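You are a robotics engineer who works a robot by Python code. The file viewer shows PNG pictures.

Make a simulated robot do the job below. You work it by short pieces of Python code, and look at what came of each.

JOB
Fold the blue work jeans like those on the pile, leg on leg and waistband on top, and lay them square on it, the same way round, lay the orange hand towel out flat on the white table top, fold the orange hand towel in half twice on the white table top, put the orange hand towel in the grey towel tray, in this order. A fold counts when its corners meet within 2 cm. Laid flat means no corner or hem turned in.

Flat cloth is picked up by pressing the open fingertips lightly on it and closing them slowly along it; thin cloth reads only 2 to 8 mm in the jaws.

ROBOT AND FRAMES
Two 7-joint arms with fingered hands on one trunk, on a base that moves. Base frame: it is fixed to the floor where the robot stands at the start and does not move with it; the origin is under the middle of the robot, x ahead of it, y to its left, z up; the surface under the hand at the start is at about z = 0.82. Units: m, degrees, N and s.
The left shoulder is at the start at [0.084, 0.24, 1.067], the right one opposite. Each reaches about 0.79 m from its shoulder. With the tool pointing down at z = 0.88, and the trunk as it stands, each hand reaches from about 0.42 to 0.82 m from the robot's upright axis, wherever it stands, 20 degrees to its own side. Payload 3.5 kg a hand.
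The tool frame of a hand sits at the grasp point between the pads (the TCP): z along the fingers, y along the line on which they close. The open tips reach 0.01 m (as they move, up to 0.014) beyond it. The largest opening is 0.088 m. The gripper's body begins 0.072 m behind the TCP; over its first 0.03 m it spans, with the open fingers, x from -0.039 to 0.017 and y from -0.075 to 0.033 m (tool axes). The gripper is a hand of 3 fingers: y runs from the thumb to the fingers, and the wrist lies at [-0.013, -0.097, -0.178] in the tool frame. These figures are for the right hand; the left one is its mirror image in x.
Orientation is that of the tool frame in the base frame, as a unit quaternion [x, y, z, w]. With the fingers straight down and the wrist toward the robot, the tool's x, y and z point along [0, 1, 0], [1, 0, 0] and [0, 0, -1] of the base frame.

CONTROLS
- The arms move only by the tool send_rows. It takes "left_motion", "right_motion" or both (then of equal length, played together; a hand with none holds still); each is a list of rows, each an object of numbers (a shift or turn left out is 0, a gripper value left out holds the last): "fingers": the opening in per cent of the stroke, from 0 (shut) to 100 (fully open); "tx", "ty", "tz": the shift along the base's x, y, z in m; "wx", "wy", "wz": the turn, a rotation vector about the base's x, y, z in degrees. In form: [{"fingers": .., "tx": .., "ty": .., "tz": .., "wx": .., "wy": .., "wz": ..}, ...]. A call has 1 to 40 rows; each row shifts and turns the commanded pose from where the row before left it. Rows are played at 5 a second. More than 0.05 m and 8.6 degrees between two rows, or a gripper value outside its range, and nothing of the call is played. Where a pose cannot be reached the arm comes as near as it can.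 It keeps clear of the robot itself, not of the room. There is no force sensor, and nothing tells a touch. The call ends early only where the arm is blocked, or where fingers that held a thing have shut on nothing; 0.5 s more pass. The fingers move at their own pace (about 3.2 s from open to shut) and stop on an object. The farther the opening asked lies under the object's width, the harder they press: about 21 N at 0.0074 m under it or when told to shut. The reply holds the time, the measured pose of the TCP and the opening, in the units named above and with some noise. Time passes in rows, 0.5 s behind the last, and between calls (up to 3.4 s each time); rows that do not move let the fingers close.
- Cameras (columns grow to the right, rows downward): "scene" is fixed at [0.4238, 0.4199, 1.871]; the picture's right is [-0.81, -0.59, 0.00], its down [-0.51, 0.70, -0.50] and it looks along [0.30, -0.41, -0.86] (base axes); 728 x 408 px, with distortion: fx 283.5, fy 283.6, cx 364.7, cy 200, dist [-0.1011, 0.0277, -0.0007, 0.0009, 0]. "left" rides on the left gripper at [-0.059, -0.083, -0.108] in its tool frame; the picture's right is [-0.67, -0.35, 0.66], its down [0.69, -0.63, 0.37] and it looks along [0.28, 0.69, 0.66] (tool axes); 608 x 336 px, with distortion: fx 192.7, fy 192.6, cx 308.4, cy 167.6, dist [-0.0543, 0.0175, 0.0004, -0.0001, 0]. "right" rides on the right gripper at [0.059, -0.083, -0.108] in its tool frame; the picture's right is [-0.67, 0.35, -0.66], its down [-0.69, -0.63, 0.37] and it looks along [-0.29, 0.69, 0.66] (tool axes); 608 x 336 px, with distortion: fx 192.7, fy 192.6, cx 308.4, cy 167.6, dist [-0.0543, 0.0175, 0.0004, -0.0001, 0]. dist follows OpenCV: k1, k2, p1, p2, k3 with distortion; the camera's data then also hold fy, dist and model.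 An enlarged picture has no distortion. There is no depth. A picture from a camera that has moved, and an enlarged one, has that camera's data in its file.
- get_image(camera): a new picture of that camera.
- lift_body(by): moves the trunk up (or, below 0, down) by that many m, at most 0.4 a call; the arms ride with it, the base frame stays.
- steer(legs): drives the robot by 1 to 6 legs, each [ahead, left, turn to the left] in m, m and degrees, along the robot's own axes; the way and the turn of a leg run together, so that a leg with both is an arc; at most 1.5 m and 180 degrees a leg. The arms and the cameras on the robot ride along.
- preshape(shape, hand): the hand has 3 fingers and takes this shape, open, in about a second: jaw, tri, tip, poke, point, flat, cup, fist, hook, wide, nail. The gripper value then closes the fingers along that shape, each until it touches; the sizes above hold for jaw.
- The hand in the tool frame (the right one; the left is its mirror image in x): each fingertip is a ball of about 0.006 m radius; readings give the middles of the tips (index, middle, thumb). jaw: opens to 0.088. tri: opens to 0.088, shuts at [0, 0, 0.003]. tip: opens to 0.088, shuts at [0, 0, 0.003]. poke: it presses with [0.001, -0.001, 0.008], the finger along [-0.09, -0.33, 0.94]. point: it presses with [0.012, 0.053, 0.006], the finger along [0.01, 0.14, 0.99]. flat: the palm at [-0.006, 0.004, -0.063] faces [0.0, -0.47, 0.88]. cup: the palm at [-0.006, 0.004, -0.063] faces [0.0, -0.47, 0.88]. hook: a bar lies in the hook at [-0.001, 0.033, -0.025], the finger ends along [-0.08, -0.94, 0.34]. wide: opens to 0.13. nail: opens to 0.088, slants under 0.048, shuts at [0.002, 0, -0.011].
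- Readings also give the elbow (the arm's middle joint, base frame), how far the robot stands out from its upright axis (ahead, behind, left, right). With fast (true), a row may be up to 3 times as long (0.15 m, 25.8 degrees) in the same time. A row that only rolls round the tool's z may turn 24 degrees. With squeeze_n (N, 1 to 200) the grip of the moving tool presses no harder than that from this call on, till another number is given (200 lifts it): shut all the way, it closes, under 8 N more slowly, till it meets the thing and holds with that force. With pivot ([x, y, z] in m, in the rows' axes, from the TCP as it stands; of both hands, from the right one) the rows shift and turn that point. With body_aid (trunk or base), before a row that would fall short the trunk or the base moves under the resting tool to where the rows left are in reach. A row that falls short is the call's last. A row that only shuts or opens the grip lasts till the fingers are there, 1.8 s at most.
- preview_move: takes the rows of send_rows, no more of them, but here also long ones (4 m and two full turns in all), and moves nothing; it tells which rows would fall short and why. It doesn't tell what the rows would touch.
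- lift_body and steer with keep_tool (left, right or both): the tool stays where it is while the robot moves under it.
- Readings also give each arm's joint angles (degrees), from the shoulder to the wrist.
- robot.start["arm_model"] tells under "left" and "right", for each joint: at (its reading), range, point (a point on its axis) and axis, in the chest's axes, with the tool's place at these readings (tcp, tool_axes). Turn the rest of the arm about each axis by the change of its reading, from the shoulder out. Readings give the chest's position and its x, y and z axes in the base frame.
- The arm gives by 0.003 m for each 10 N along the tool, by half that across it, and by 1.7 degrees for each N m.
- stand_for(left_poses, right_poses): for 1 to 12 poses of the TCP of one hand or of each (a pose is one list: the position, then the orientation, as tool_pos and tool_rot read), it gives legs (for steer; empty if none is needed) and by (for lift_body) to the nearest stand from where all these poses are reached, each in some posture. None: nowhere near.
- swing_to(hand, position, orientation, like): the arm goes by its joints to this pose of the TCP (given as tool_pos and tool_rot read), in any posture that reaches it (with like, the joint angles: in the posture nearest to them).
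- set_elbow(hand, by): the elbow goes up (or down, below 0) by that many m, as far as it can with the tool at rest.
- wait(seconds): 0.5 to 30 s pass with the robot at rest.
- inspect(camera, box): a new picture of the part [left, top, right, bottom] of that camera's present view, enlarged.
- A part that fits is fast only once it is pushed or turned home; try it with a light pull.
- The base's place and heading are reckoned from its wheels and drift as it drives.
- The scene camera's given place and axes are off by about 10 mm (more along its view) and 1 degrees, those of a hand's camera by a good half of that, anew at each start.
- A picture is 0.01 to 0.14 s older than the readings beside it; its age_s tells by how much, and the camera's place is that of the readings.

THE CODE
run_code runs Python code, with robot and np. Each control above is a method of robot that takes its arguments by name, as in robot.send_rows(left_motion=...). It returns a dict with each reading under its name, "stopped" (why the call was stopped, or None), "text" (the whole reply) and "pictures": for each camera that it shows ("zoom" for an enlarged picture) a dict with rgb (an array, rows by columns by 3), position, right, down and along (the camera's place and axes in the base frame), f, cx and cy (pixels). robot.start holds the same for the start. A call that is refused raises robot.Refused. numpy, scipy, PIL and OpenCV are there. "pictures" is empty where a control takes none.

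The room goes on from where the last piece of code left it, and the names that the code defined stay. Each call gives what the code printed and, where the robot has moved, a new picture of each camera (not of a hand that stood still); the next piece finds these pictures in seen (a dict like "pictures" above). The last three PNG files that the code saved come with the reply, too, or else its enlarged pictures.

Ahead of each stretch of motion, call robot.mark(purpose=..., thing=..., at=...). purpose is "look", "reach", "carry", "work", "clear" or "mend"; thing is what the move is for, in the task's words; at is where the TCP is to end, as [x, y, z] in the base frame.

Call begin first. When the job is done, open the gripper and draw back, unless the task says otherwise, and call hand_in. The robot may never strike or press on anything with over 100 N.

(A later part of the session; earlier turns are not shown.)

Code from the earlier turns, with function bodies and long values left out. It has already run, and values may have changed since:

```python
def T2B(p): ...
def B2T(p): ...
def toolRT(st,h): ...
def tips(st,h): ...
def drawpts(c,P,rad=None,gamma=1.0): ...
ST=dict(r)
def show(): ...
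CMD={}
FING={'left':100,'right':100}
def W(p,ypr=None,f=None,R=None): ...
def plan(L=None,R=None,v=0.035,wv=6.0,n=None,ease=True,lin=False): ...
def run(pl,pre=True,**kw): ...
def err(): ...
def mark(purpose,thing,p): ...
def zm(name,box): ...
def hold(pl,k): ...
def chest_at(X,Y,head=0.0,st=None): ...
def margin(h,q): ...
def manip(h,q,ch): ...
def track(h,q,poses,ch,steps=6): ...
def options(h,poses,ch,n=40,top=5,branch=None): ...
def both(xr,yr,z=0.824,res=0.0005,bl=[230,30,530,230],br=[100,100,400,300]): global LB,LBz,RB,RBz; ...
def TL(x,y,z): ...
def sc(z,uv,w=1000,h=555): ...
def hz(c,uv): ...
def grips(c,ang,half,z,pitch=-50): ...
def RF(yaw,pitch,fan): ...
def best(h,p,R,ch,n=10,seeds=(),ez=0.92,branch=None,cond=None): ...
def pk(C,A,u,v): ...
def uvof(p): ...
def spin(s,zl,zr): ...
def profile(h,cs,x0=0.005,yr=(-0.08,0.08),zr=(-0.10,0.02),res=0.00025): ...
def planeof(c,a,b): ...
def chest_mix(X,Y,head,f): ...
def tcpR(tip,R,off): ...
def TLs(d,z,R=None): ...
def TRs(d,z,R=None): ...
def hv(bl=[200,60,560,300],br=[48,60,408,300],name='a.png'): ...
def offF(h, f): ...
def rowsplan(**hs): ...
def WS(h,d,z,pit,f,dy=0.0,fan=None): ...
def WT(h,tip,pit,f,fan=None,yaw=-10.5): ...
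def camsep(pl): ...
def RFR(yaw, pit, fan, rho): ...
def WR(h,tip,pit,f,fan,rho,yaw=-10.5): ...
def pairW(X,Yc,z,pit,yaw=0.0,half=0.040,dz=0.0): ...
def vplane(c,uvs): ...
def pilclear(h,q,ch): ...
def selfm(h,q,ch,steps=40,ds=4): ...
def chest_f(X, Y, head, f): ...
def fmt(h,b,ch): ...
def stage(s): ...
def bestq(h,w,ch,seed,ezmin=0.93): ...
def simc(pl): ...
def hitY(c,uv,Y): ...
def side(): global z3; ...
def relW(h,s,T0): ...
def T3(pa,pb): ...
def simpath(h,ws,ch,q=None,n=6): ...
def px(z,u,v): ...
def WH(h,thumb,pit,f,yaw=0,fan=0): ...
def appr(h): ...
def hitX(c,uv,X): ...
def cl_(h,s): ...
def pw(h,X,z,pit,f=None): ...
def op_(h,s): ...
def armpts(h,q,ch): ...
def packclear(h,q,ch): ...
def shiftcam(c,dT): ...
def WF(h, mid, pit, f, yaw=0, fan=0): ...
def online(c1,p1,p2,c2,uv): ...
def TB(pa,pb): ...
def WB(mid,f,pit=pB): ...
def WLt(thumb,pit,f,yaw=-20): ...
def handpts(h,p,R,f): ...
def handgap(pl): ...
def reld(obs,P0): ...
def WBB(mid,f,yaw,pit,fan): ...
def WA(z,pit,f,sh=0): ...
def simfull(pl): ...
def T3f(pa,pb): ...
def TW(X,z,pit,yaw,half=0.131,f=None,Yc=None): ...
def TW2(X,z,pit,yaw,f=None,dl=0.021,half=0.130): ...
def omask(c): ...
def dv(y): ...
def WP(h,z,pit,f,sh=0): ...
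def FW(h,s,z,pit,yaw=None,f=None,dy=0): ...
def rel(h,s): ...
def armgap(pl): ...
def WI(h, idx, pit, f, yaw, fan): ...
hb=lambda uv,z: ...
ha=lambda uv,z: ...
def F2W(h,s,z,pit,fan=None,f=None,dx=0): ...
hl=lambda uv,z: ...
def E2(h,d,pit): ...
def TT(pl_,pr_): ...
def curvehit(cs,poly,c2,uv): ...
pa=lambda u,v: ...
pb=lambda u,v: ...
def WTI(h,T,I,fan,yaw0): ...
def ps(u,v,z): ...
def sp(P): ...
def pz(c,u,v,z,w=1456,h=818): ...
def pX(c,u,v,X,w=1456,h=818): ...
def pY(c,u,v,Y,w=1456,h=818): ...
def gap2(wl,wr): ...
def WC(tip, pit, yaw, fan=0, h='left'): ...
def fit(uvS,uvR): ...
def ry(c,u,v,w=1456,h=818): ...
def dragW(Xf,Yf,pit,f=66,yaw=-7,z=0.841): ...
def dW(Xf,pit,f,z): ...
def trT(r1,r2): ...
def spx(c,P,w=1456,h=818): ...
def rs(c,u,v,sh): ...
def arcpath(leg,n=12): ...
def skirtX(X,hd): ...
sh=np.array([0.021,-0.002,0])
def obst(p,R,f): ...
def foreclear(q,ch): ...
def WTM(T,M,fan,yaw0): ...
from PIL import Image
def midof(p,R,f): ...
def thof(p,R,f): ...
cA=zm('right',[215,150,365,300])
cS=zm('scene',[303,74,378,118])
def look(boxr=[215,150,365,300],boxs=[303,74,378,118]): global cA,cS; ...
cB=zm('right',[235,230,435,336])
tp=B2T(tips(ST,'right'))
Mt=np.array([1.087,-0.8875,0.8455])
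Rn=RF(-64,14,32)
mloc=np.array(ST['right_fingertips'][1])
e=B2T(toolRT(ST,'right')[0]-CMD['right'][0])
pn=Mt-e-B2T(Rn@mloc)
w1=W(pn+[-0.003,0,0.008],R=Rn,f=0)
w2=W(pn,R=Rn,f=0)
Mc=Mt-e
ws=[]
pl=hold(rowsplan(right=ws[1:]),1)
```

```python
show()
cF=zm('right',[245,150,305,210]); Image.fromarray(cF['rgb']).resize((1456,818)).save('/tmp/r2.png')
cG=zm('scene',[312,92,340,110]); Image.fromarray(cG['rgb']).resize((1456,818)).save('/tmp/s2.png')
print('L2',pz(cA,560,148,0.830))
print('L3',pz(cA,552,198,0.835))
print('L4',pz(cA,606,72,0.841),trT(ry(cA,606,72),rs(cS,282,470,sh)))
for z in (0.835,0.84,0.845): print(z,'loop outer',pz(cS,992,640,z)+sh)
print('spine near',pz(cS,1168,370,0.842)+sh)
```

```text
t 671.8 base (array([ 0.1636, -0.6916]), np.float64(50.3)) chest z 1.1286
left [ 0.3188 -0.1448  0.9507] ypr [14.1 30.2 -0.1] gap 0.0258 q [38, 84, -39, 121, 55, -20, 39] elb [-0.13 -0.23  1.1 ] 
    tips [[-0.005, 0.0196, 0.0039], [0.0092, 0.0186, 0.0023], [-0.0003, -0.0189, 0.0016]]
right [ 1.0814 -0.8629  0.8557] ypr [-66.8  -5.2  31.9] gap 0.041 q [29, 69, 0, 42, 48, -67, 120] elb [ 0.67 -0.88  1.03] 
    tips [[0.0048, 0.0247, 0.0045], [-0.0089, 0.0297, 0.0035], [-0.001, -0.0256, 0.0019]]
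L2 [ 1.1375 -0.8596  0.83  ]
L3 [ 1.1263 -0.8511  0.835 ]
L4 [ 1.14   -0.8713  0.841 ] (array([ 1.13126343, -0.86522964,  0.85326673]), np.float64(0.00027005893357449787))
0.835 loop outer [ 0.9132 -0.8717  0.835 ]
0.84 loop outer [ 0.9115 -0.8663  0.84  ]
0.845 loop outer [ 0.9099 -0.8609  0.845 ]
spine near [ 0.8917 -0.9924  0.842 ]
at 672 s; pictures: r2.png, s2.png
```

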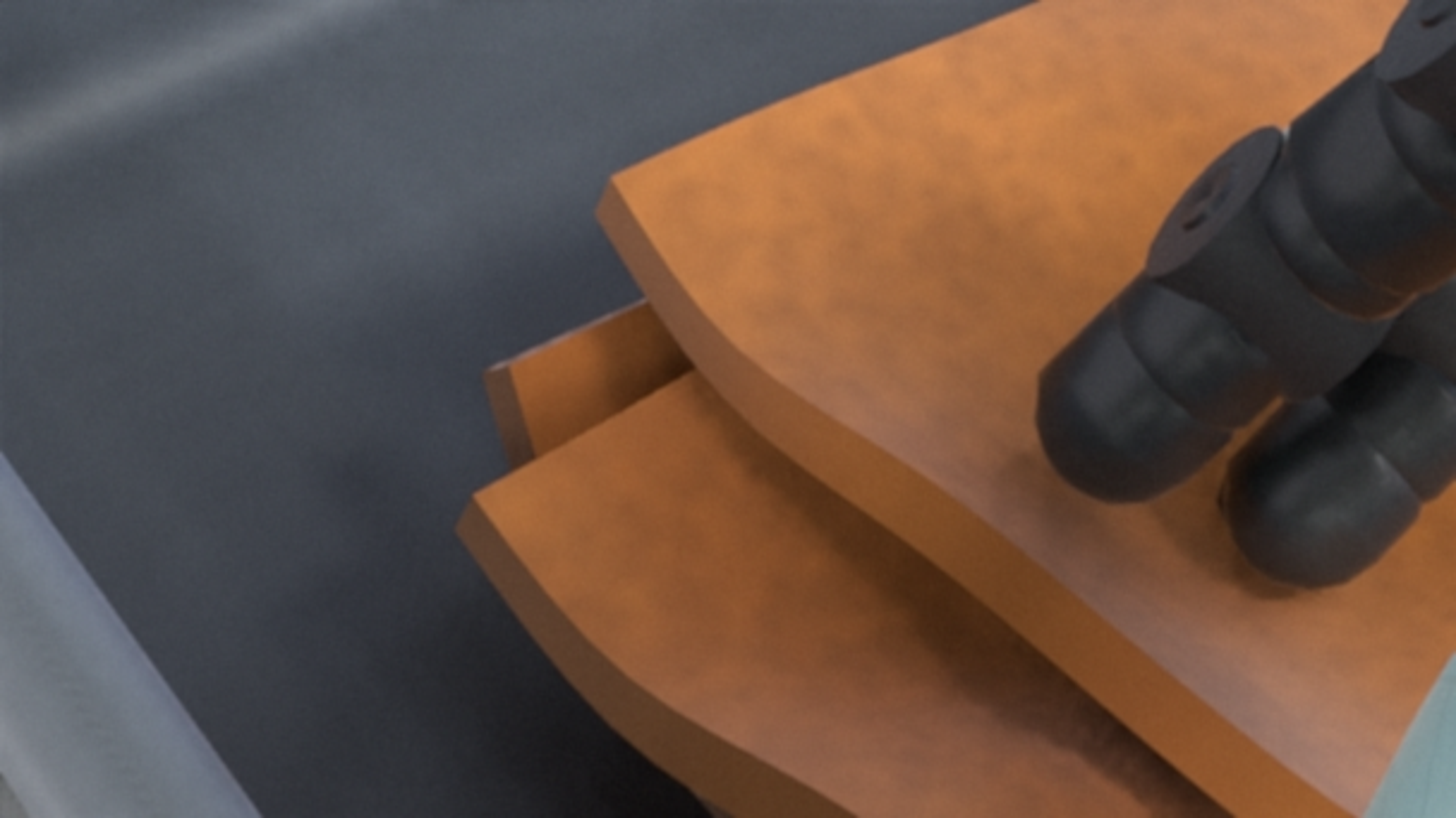

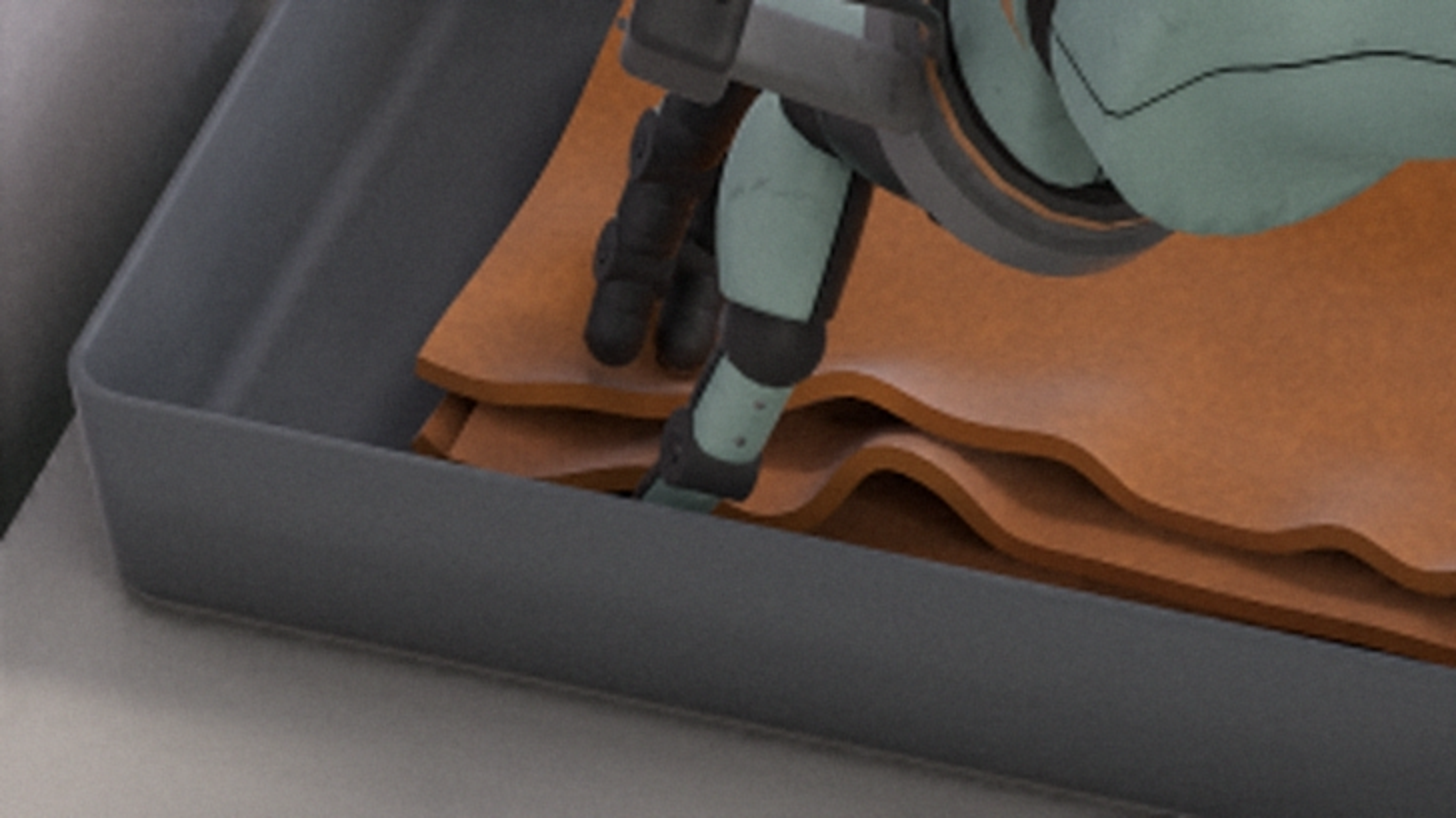

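```python
L4,e4=trT(ry(cF,604,195),rs(cG,417,365,sh)); print('L4',L4.round(4),round(e4,4))
L2,e2=trT(ry(cF,497,368),rs(cG,418,440,sh)); print('L2',L2.round(4),round(e2,4))
for z in (0.835,0.84,0.845): print('L3 at',z,pz(cF,466,510,z), 'scene edge', (pz(cG,452,452,z)+sh).round(4))
print('L3 far edge pt', trT(ry(cF,690,373),rs(cG,475,405,sh)))
print('cam',B2T(cF['position']).round(3))
```

```text
L4 [ 1.1328 -0.866   0.8499] 0.0004
L2 [ 1.1302 -0.8559  0.8415] 0.0005
L3 at 0.835 [ 1.1261 -0.8506  0.835 ] scene edge [ 1.1263 -0.8613  0.835 ]
L3 at 0.84 [ 1.1232 -0.8489  0.84  ] scene edge [ 1.1236 -0.8559  0.84  ]
L3 at 0.845 [ 1.1203 -0.8473  0.845 ] scene edge [ 1.1209 -0.8506  0.845 ]
L3 far edge pt (array([ 1.1218526 , -0.86526836,  0.84352712]), np.float64(0.00011747670383852509))
cam [ 1.04  -0.802  0.983]
at 672 s; pictures: none, as the robot has not moved
```

```python
def dens(P,n=30):
    P=np.array(P,float); return np.concatenate([P[i]+np.linspace(0,1,n,endpoint=False)[:,None]*(P[i+1]-P[i]) for i in range(len(P)-1)]+[P[-1:]])
def curve(c1,P1,c2,P2):
    R2=[rs(c2,u,v,sh) for u,v in dens(P2)]; out=[]
    for u,v in P1:
        r1=ry(c1,u,v); b=min((trT(r1,r) for r in R2),key=lambda t:t[1]); out.append(np.r_[b[0],b[1]].round(4))
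    return np.array(out)
print('L4 edge');print(curve(cF,[(604,195),(700,345),(780,412),(900,487),(1050,595),(1290,790)],cG,[(417,365),(490,392),(580,397),(680,410),(790,397),(850,382)]))
print('L3 edge');print(curve(cA,[(610,275),(670,312),(725,350),(768,400),(1035,570),(1075,640),(1110,750)],cG,[(450,465),(545,485),(640,472),(720,510),(790,521),(830,490),(880,456),(930,472),(1010,545),(1200,595)]))
print('L4 near');print(curve(cA,[(1110,535),(1180,610),(1260,690),(1300,790)],cG,[(790,397),(850,382),(900,402),(960,435),(1060,445),(1150,510),(1280,543)]))
print(B2T(tips(ST,'right')).round(4))
```

```text
L4 edge
[[ 1.1328e+00 -8.6600e-01  8.4990e-01  4.0000e-04]
 [ 1.1206e+00 -8.6500e-01  8.4810e-01  0.0000e+00]
 [ 1.1143e+00 -8.6680e-01  8.4670e-01  2.0000e-04]
 [ 1.1058e+00 -8.7040e-01  8.4510e-01  1.0000e-04]
 [ 1.0949e+00 -8.7450e-01  8.4250e-01  2.0000e-04]
 [ 1.0745e+00 -8.7610e-01  8.4580e-01  3.0000e-04]]
L3 edge
[[ 1.1042e+00 -8.4760e-01  8.4440e-01  1.0000e-04]
 [ 1.0936e+00 -8.5110e-01  8.4480e-01  0.0000e+00]
 [ 1.0836e+00 -8.5370e-01  8.4560e-01  0.0000e+00]
 [ 1.0752e+00 -8.5600e-01  8.4000e-01  1.0000e-04]
 [ 1.0334e+00 -8.6700e-01  8.4710e-01  1.0000e-04]
 [ 1.0225e+00 -8.7270e-01  8.2950e-01  1.0000e-04]
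 [ 1.0122e+00 -8.6280e-01  8.3690e-01  0.0000e+00]]
L4 near
[[ 1.0291e+00 -8.7990e-01  8.4540e-01  1.0000e-04]
 [ 1.0173e+00 -8.7830e-01  8.4820e-01  0.0000e+00]
 [ 9.9850e-01 -8.9240e-01  8.2450e-01  0.0000e+00]
 [ 9.9140e-01 -8.8030e-01  8.3550e-01  1.0000e-04]]
[[ 1.0979 -0.8821  0.8525]
 [ 1.089  -0.8915  0.8458]
 [ 1.0703 -0.8397  0.8555]]
at 672 s; pictures: none, as the robot has not moved
```

```python
pc=B2T(CMD['right'][0]); Rc=CMD['right'][1]; fc=FING['right']
wa=W(pc+[0,0,0.008],R=Rc,f=fc); wb=W(pc+[0.006,-0.007,0.013],R=Rc,f=fc)
mark('mend','orange hand towel',B2T(wb['p']))
pl=plan(R=[wa,wb],v=0.007,wv=3); print(len(pl['right']['rows'])); r=run(pl); show(); print(B2T(tips(ST,'right')).round(4))
cF=zm('right',[245,160,305,220]); Image.fromarray(cF['rgb']).resize((1456,818)).save('/tmp/r2.png')
cG=zm('scene',[312,92,340,110]); Image.fromarray(cG['rgb']).resize((1456,818)).save('/tmp/s2.png')
cA=zm('right',[225,165,375,315]); Image.fromarray(cA['rgb']).resize((1456,818)).save('/tmp/r1.png')
```

```text
5
t 673.1 base (array([ 0.1636, -0.6916]), np.float64(50.3)) chest z 1.1286
left [ 0.3189 -0.1448  0.9507] ypr [14.1 30.2 -0.1] gap 0.0258 q [38, 84, -39, 121, 55, -20, 39] elb [-0.13 -0.23  1.1 ] 
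    tips [[-0.005, 0.0196, 0.0039], [0.0092, 0.0186, 0.0023], [-0.0003, -0.0189, 0.0016]]
right [ 1.0876 -0.8694  0.8679] ypr [-66.8  -5.3  31.9] gap 0.038 q [31, 70, 0, 39, 48, -66, 117] elb [ 0.67 -0.88  1.04] 
    tips [[0.0048, 0.0247, 0.0045], [-0.009, 0.0251, 0.0032], [-0.001, -0.0256, 0.0019]]
[[ 1.1041 -0.8886  0.8647]
 [ 1.093  -0.894   0.8585]
 [ 1.0765 -0.8463  0.8678]]
at 673 s; pictures: scene, right, r2.png, s2.png, r1.png
```

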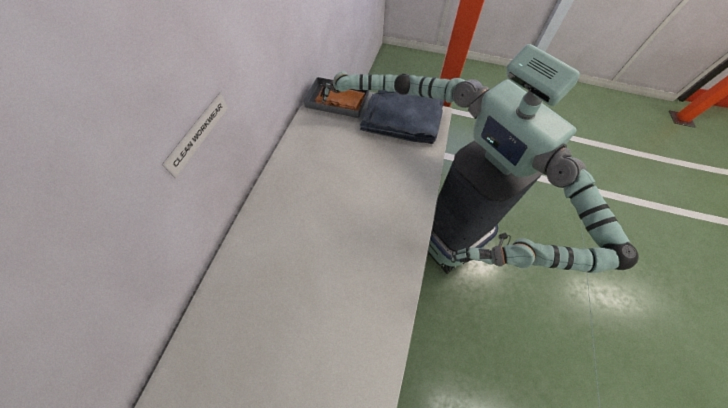

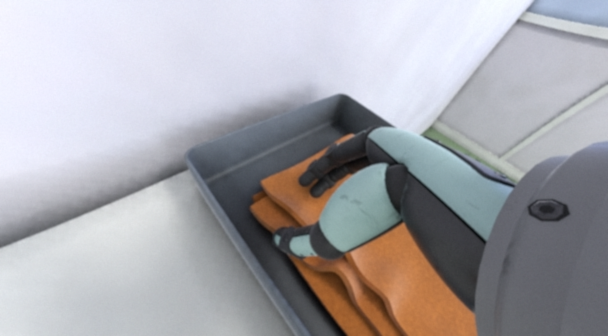

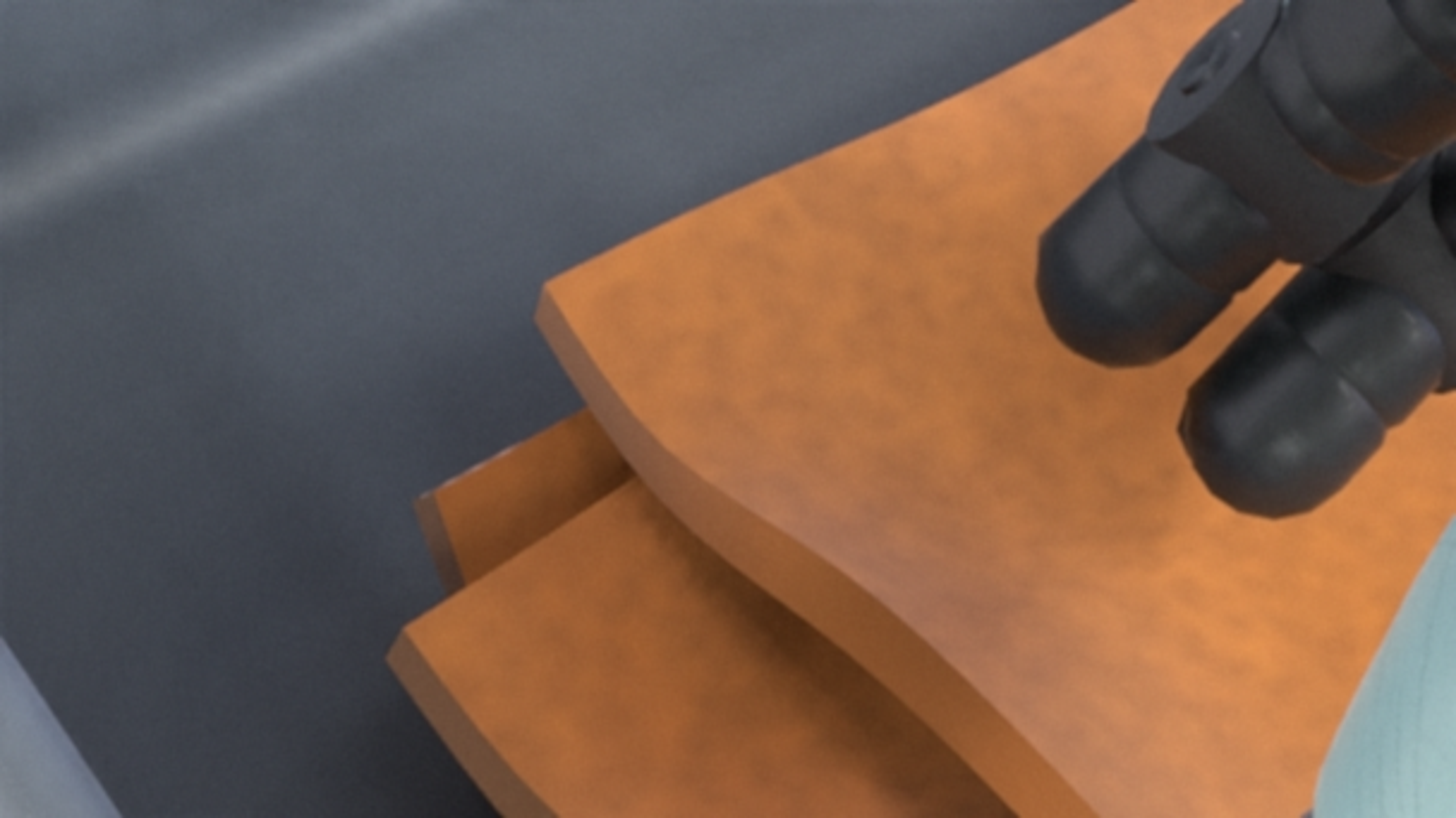

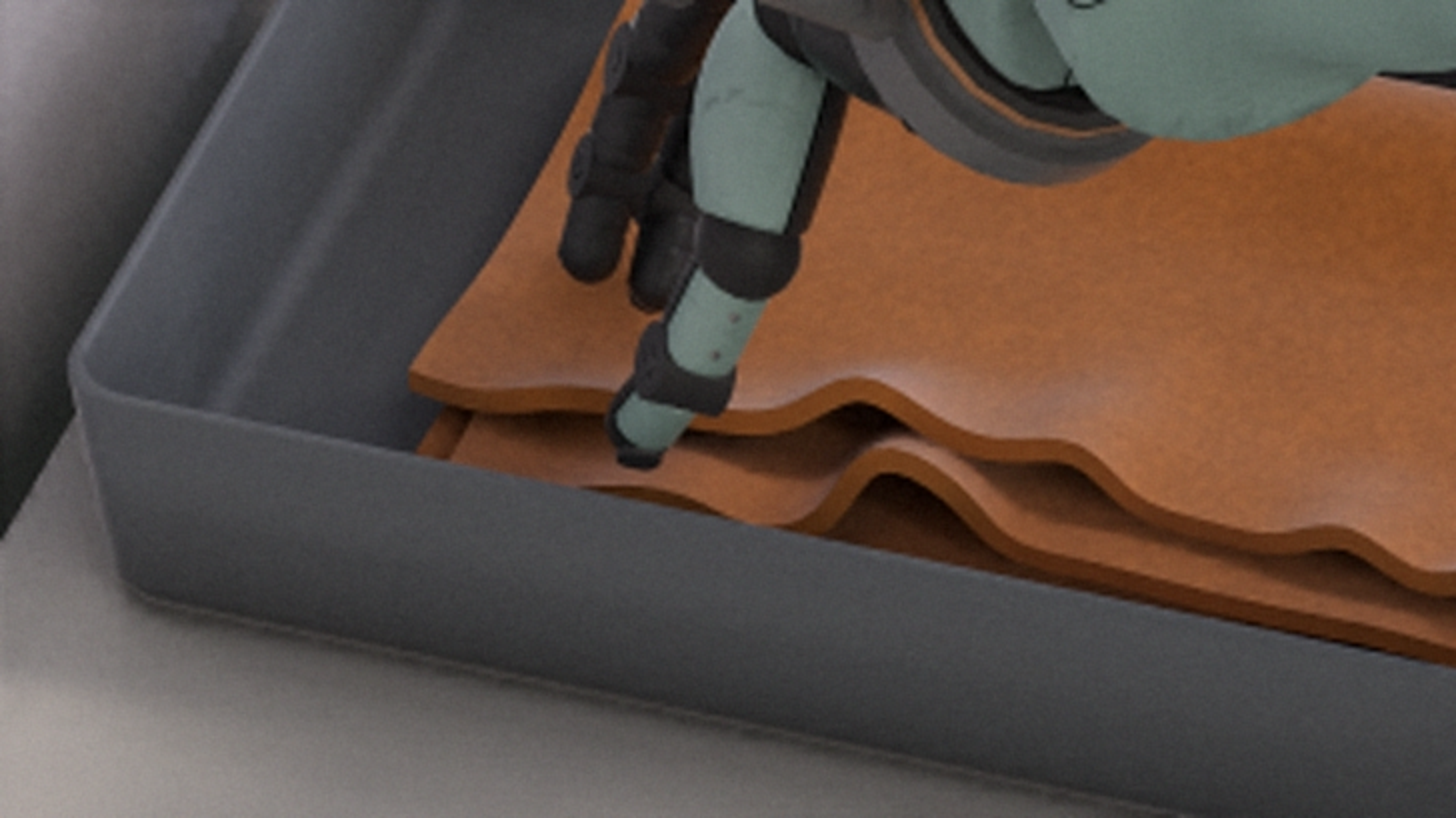

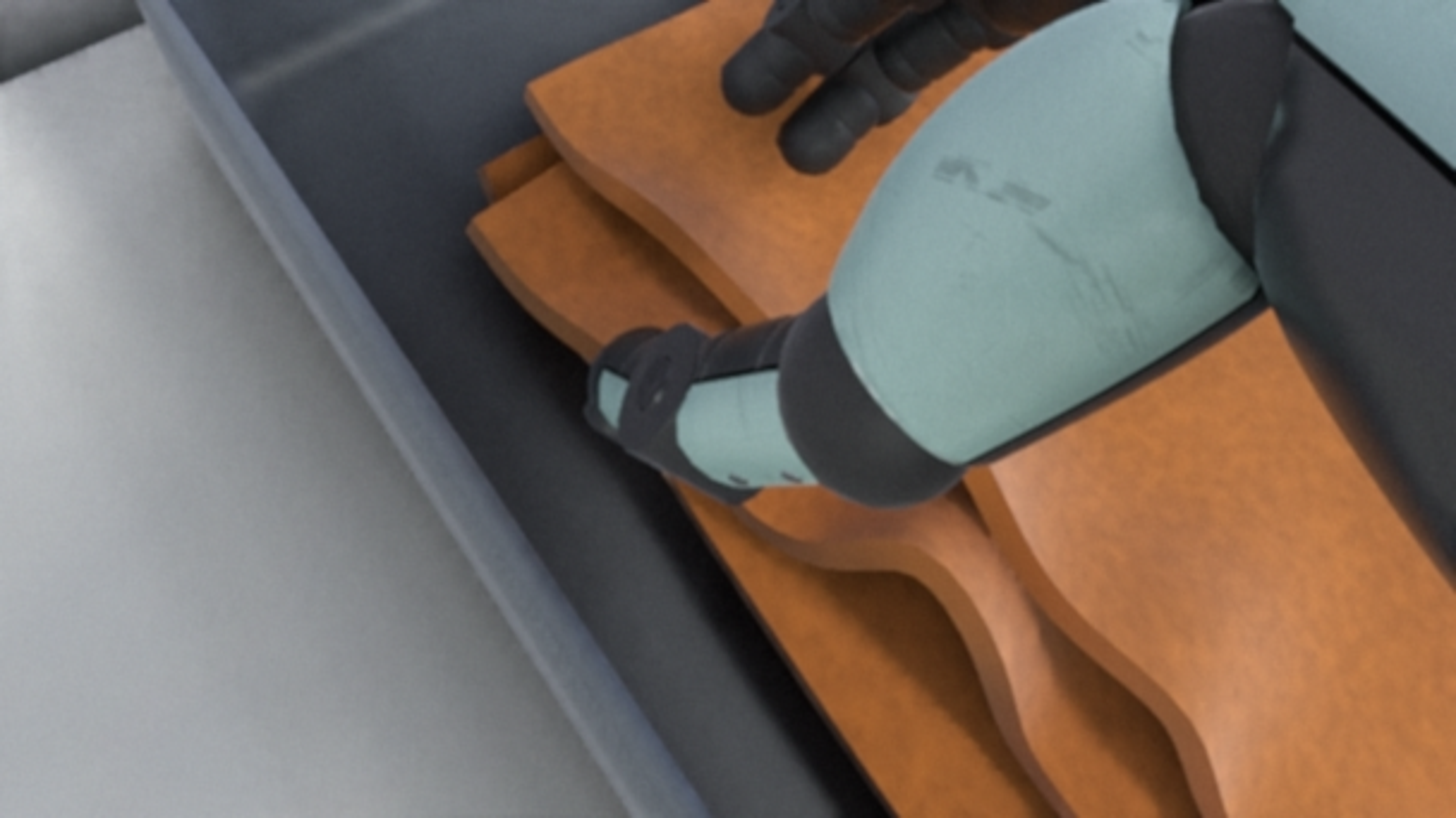

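```python
np.set_printoptions(suppress=True)
L4,e4=trT(ry(cF,540,302),rs(cG,412,380,sh)); print('L4',L4.round(4),round(e4,4))
for z in (0.83,0.835,0.84): print(z,'L2',pz(cF,427,495,z),'L3',pz(cF,396,645,z),'L4',pz(cF,540,302,z+0.007))
print('L3 far edge pt', trT(ry(cF,635,478),rs(cG,475,413,sh)))
print('L2 far edge pt', trT(ry(cF,585,410),rs(cG,448,408,sh)))
print('L4 edge');print(curve(cA,[(530,95),(570,155),(620,190),(680,240),(745,310)],cG,[(412,380),(480,402),(560,398),(610,402),(700,420),(760,422),(850,388)]))
print('L3 edge');print(curve(cA,[(520,295),(585,350),(760,530),(830,560),(910,560),(975,630),(1020,740)],cG,[(450,475),(590,495),(650,492),(720,518),(790,528),(830,495),(885,458),(930,474),(1010,545),(1200,595)]))
```

```text
L4 [ 1.1333 -0.8638  0.8481] 0.0006
0.83 L2 [ 1.1351 -0.8551  0.83  ] L3 [ 1.1264 -0.8472  0.83  ] L4 [ 1.1403 -0.868   0.837 ]
0.835 L2 [ 1.1324 -0.8537  0.835 ] L3 [ 1.124  -0.8461  0.835 ] L4 [ 1.1373 -0.8662  0.842 ]
0.84 L2 [ 1.1298 -0.8523  0.84  ] L3 [ 1.1216 -0.8449  0.84  ] L4 [ 1.1343 -0.8643  0.847 ]
L3 far edge pt (array([ 1.12086605, -0.86279889,  0.84392208]), np.float64(0.0001715595014672609))
L2 far edge pt (array([ 1.12671898, -0.86304094,  0.84383345]), np.float64(0.0007232572476970626))
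L4 edge
[[ 1.1329 -0.8642  0.8475  0.0001]
 [ 1.1199 -0.8635  0.8461  0.0001]
 [ 1.109  -0.8659  0.8473  0.0001]
 [ 1.0958 -0.8681  0.8478  0.    ]
 [ 1.0807 -0.8696  0.8464  0.0001]]
L3 edge
[[ 1.1036 -0.8431  0.8474  0.0001]
 [ 1.0915 -0.8465  0.8453  0.0002]
 [ 1.0563 -0.852   0.8413  0.0001]
 [ 1.0469 -0.8546  0.8497  0.0002]
 [ 1.0397 -0.8622  0.8527  0.0001]
 [ 1.0271 -0.8675  0.8404  0.0001]
 [ 1.0139 -0.8643  0.8357  0.0001]]
at 673 s; pictures: none, as the robot has not moved
```

```python
tp=B2T(tips(ST,'right')); print(tp.round(4))
print('index',trT(ry(cF,1123,281),rs(cG,590,251,sh)))
print('middle',trT(ry(cF,1272,428),rs(cG,659,279,sh)))
drawpts(cG,[T2B(p-sh) for p in tp],rad=0.006).resize((1456,818)).save('/tmp/s2.png')
drawpts(cA,[T2B(p) for p in tp],rad=0.006).resize((1456,818)).save('/tmp/r1.png')
```

```text
[[ 1.1041 -0.8886  0.8647]
 [ 1.093  -0.894   0.8585]
 [ 1.0765 -0.8463  0.8678]]
index (array([ 1.10513344, -0.88935954,  0.86292796]), np.float64(0.00015525815788694627))
middle (array([ 1.09428842, -0.8947223 ,  0.85478097]), np.float64(0.0006309199065524735))
at 673 s; pictures: s2.png, r1.png
```

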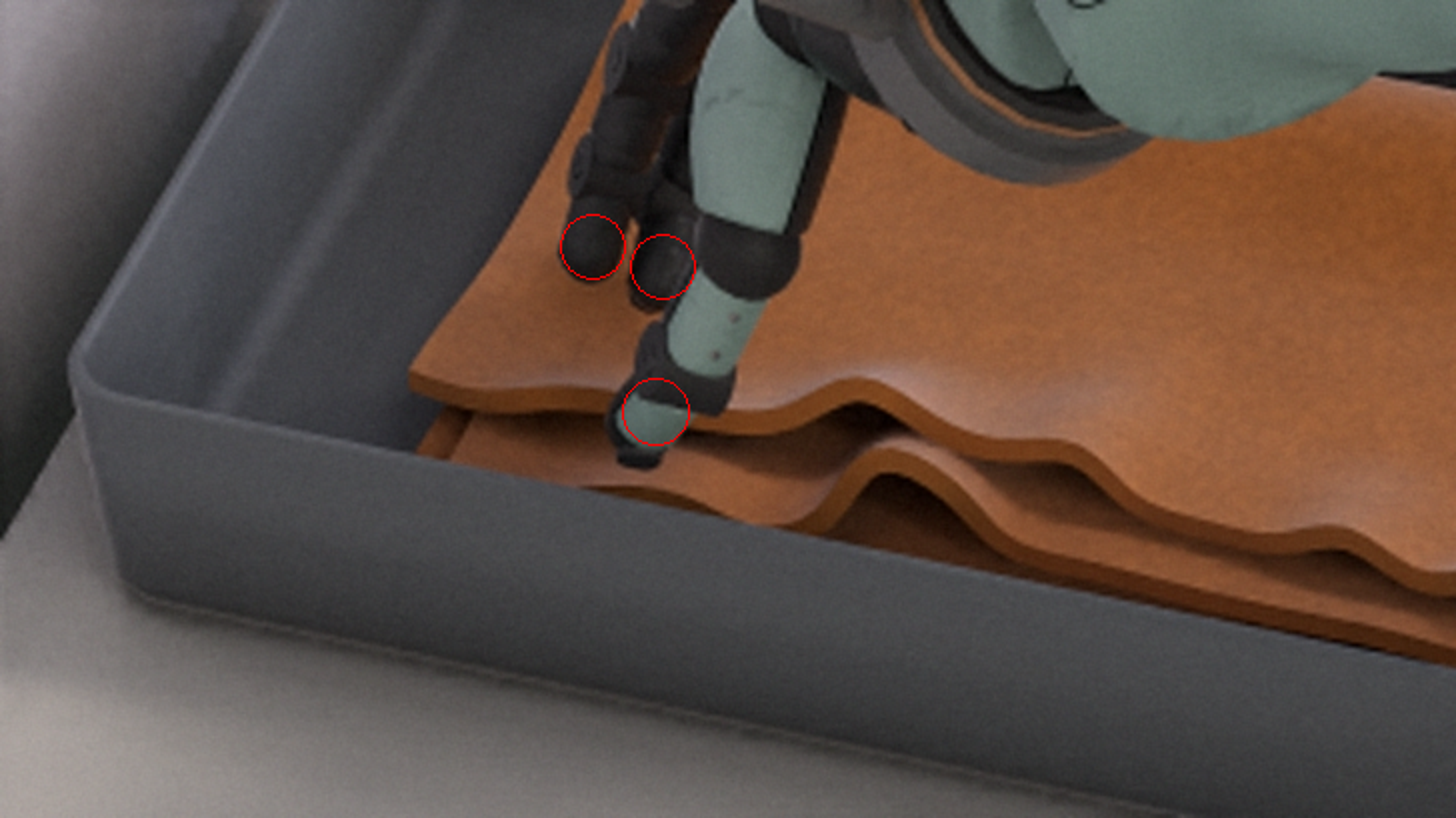

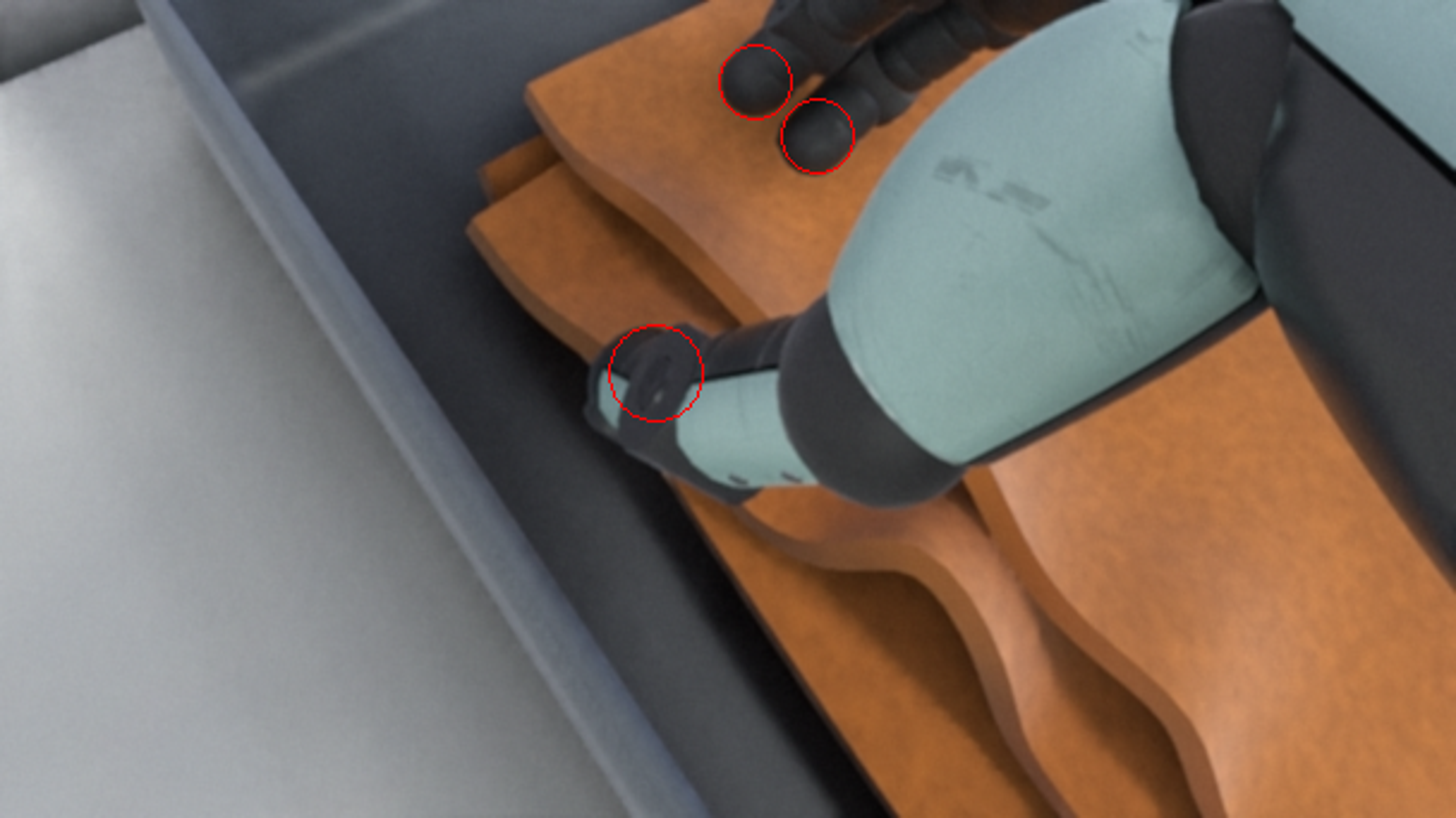

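```python
e=np.array([-0.0012,0.0022,0.0007])
Mc=np.array([1.102,-0.8935,0.8460])-e
def thumbat(d,z,yaw=-64):
    a=np.radians(yaw-np.degrees(np.arcsin(0.0076/d)))
    return np.array([Mc[0]-np.cos(a)*d,Mc[1]-np.sin(a)*d,z-e[2]])
Tt=thumbat(0.0375,0.8445); w,yp,f=WTM(Tt,Mc,32,-64); print(Tt+e,yp,f,obst(w['p'],w['R'],f))
wa=W(B2T(w['p'])+[0,0,0.010],R=w['R'],f=f)
pl=plan(R=[wa,w],v=0.005,wv=3); pl=hold(pl,1); print(len(pl['right']['rows']),pl['right']['f'].round(1),simc(pl)[-1])
mark('mend','orange hand towel',B2T(w['p']))
r=run(pl); show(); err(); print(B2T(tips(ST,'right')).round(4))
def look2(br=[245,160,325,240],bs=[312,92,340,110]):
    global cF,cG
    cF=zm('right',br); Image.fromarray(cF['rgb']).resize((1456,818)).save('/tmp/r2.png')
    cG=zm('scene',bs); Image.fromarray(cG['rgb']).resize((1456,818)).save('/tmp/s2.png')
look2()
```

```text
[ 1.09273306 -0.85716305  0.8445    ] [-64.2  10.2] 26.8 {'jeans': (0.056, 10), 'near': (0.08, 10), 'far': (0.056, 0), 'left': (0.015, 8), 'right': (0.098, 2)}
10 [42.4 40.1 36.8 33.5 30.2 26.9 26.8 26.8 26.8 26.8] (np.float64(0.307), 32, np.float64(0.0))
t 675.2 base (array([ 0.1636, -0.6916]), np.float64(50.3)) chest z 1.1286
left [ 0.3188 -0.1447  0.9507] ypr [14.1 30.2 -0.1] gap 0.0258 q [38, 84, -39, 121, 55, -20, 39] elb [-0.13 -0.23  1.1 ] 
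    tips [[-0.005, 0.0196, 0.0039], [0.0092, 0.0186, 0.0023], [-0.0003, -0.0189, 0.0016]]
right [ 1.0992 -0.8743  0.8512] ypr [-57.5  12.2  31.3] gap 0.0222 q [34, 66, -9, 36, 30, -60, 126] elb [ 0.67 -0.86  1.03] 
    tips [[0.0047, 0.0182, 0.0026], [-0.0094, 0.0174, 0.0032], [0.0001, -0.0181, 0.003]]
left meas-cmd mm [-1.4  1.1 -0.4]
right meas-cmd mm [-1.1  1.7  1.8]
[[ 1.1119 -0.888   0.8548]
 [ 1.1017 -0.8937  0.8468]
 [ 1.0931 -0.858   0.8455]]
at 675 s; pictures: scene, right, r2.png, s2.png
```

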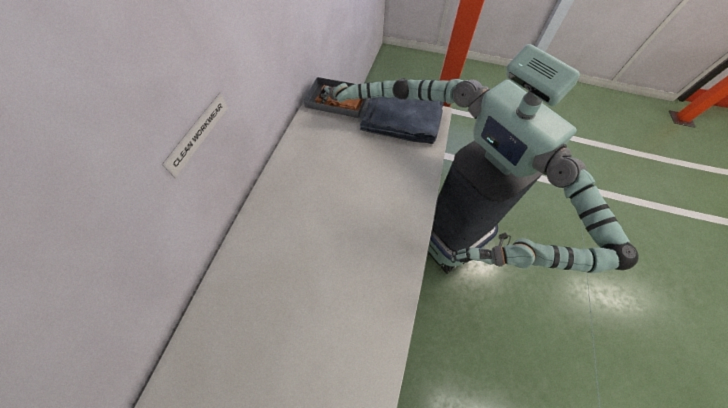

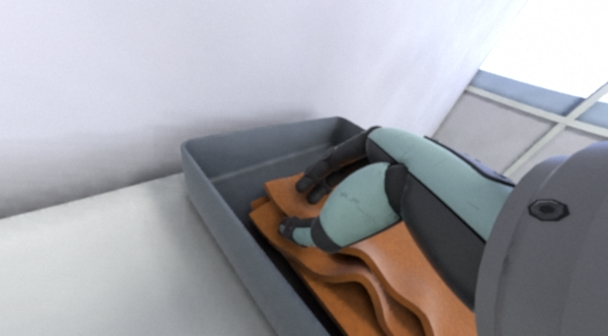

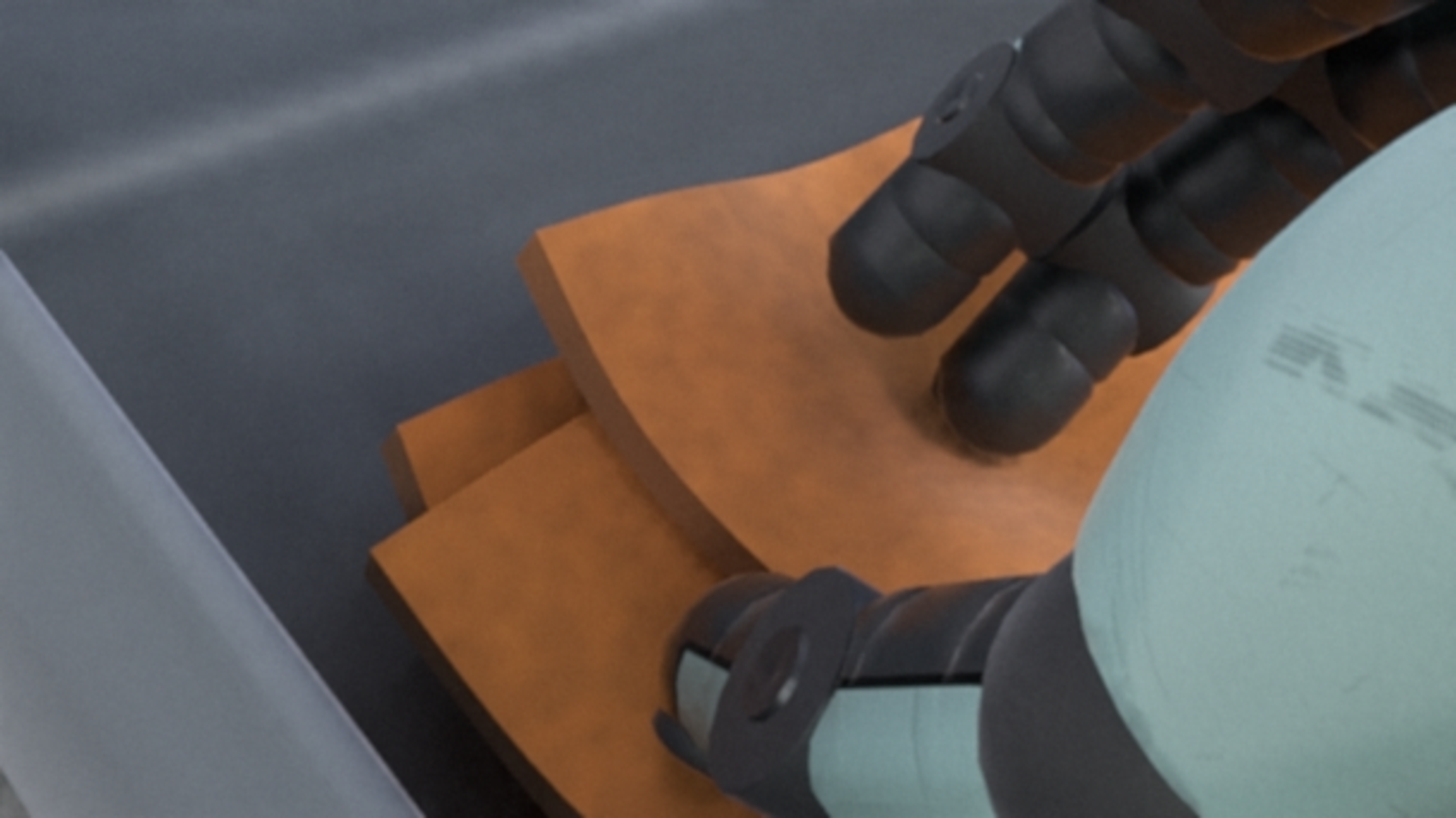

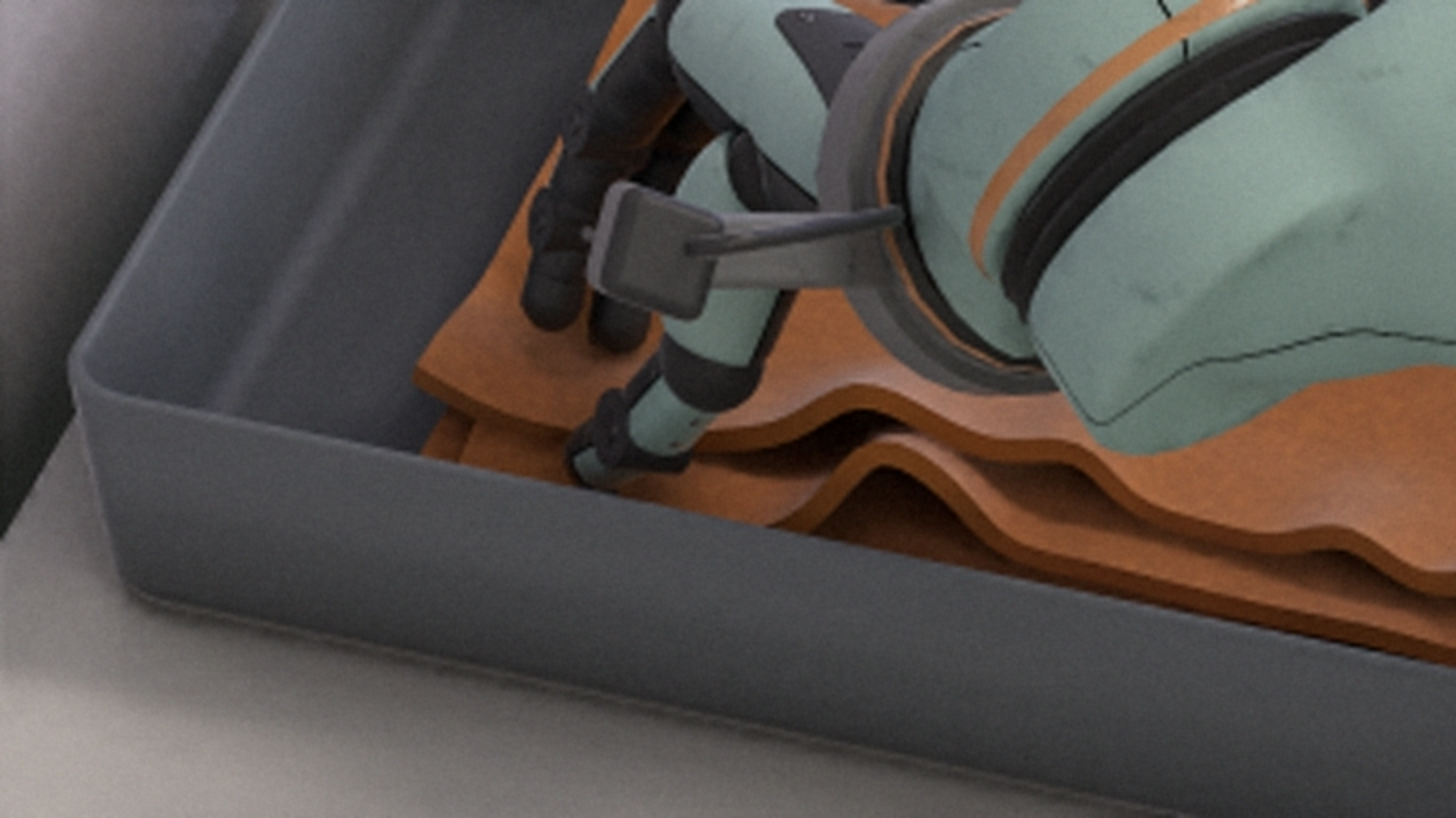

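```python
cH=zm('right',[270,205,350,285]); Image.fromarray((255*(cH['rgb']/255.)**0.7).astype(np.uint8)).resize((1456,818)).save('/tmp/r1.png')
cI=zm('scene',[320,98,334,107]); Image.fromarray((255*(cI['rgb']/255.)**0.7).astype(np.uint8)).resize((1456,818)).save('/tmp/s1.png')
print(curve(cF,[(528,250),(580,370),(650,470),(750,565)],cG,[(418,373),(470,400),(520,425),(570,437),(600,440)]))
print(curve(cF,[(372,563),(440,660),(560,810)],cG,[(440,480),(500,505),(570,525)]))
```

```text
[[ 1.1315 -0.8636  0.85    0.0001]
 [ 1.1197 -0.8603  0.8489  0.    ]
 [ 1.1125 -0.8628  0.8433  0.    ]
 [ 1.1034 -0.8664  0.8394  0.    ]]
[[ 1.1135 -0.8389  0.8475  0.    ]
 [ 1.1063 -0.8399  0.8446  0.    ]
 [ 1.0946 -0.8415  0.8416  0.0009]]
at 675 s; pictures: r1.png, s1.png
```

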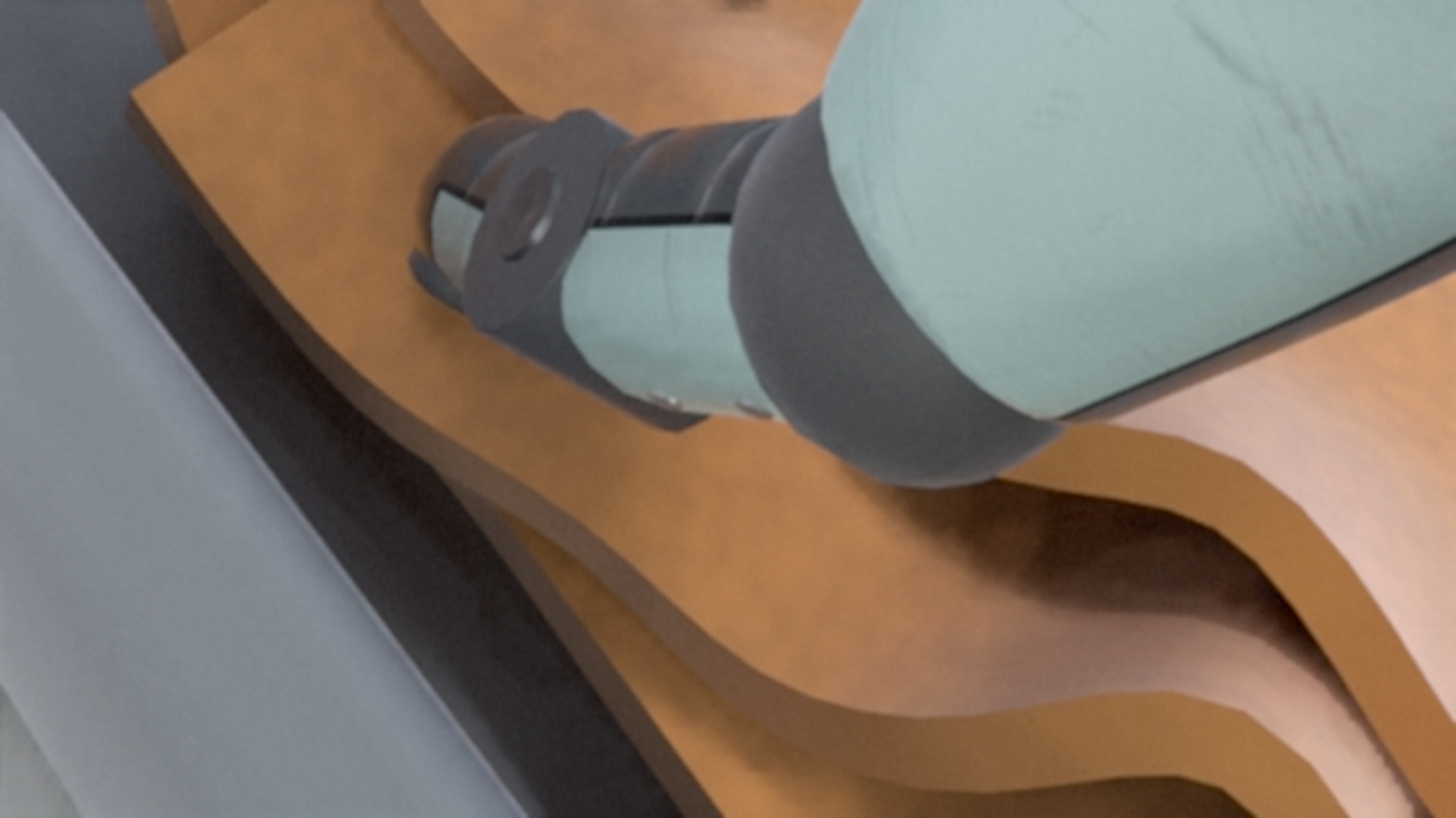

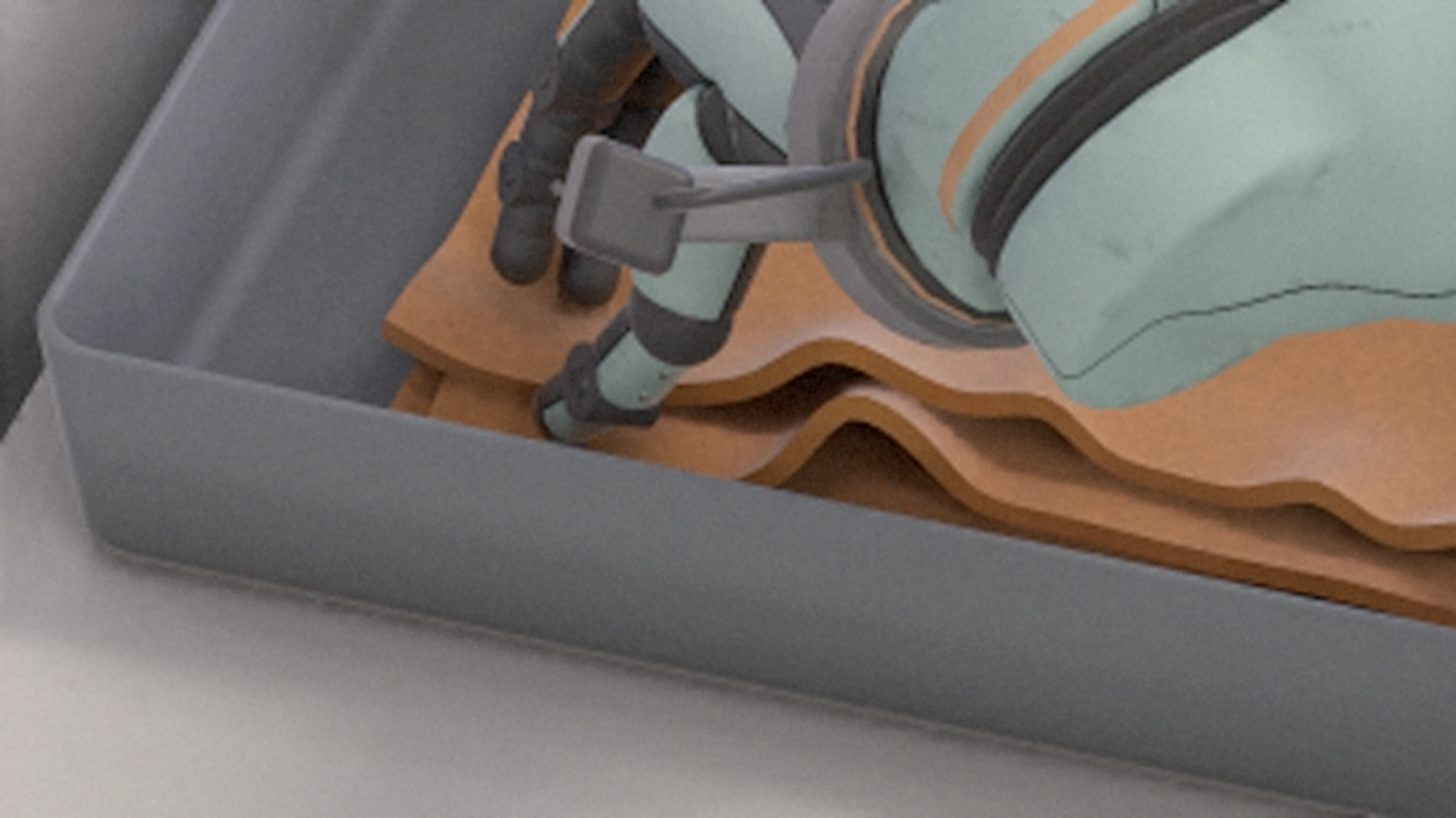

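```python
ws=[]
for d,z in [(0.0375,0.8457),(0.0335,0.8459),(0.0295,0.8461)]:
    w,yp,f=WTM(thumbat(d,z),Mc,32,-64); ws.append(w); print(yp,f)
r=run(hold(rowsplan(right=ws),1)); err(); print(ST['right_finger_gap'],B2T(tips(ST,'right')).round(4)); look2()
```

```text
[-64.2   8.3] 26.7
[-64.2   9. ] 22.0
[-64.3   9.9] 17.2
left meas-cmd mm [-1.4  0.9 -0.3]
right meas-cmd mm [-1.2  1.8  0.9]
0.0144 [[ 1.1099 -0.8842  0.8535]
 [ 1.0999 -0.8928  0.8476]
 [ 1.0997 -0.8734  0.851 ]]
at 676 s; pictures: scene, right, r2.png, s2.png
```

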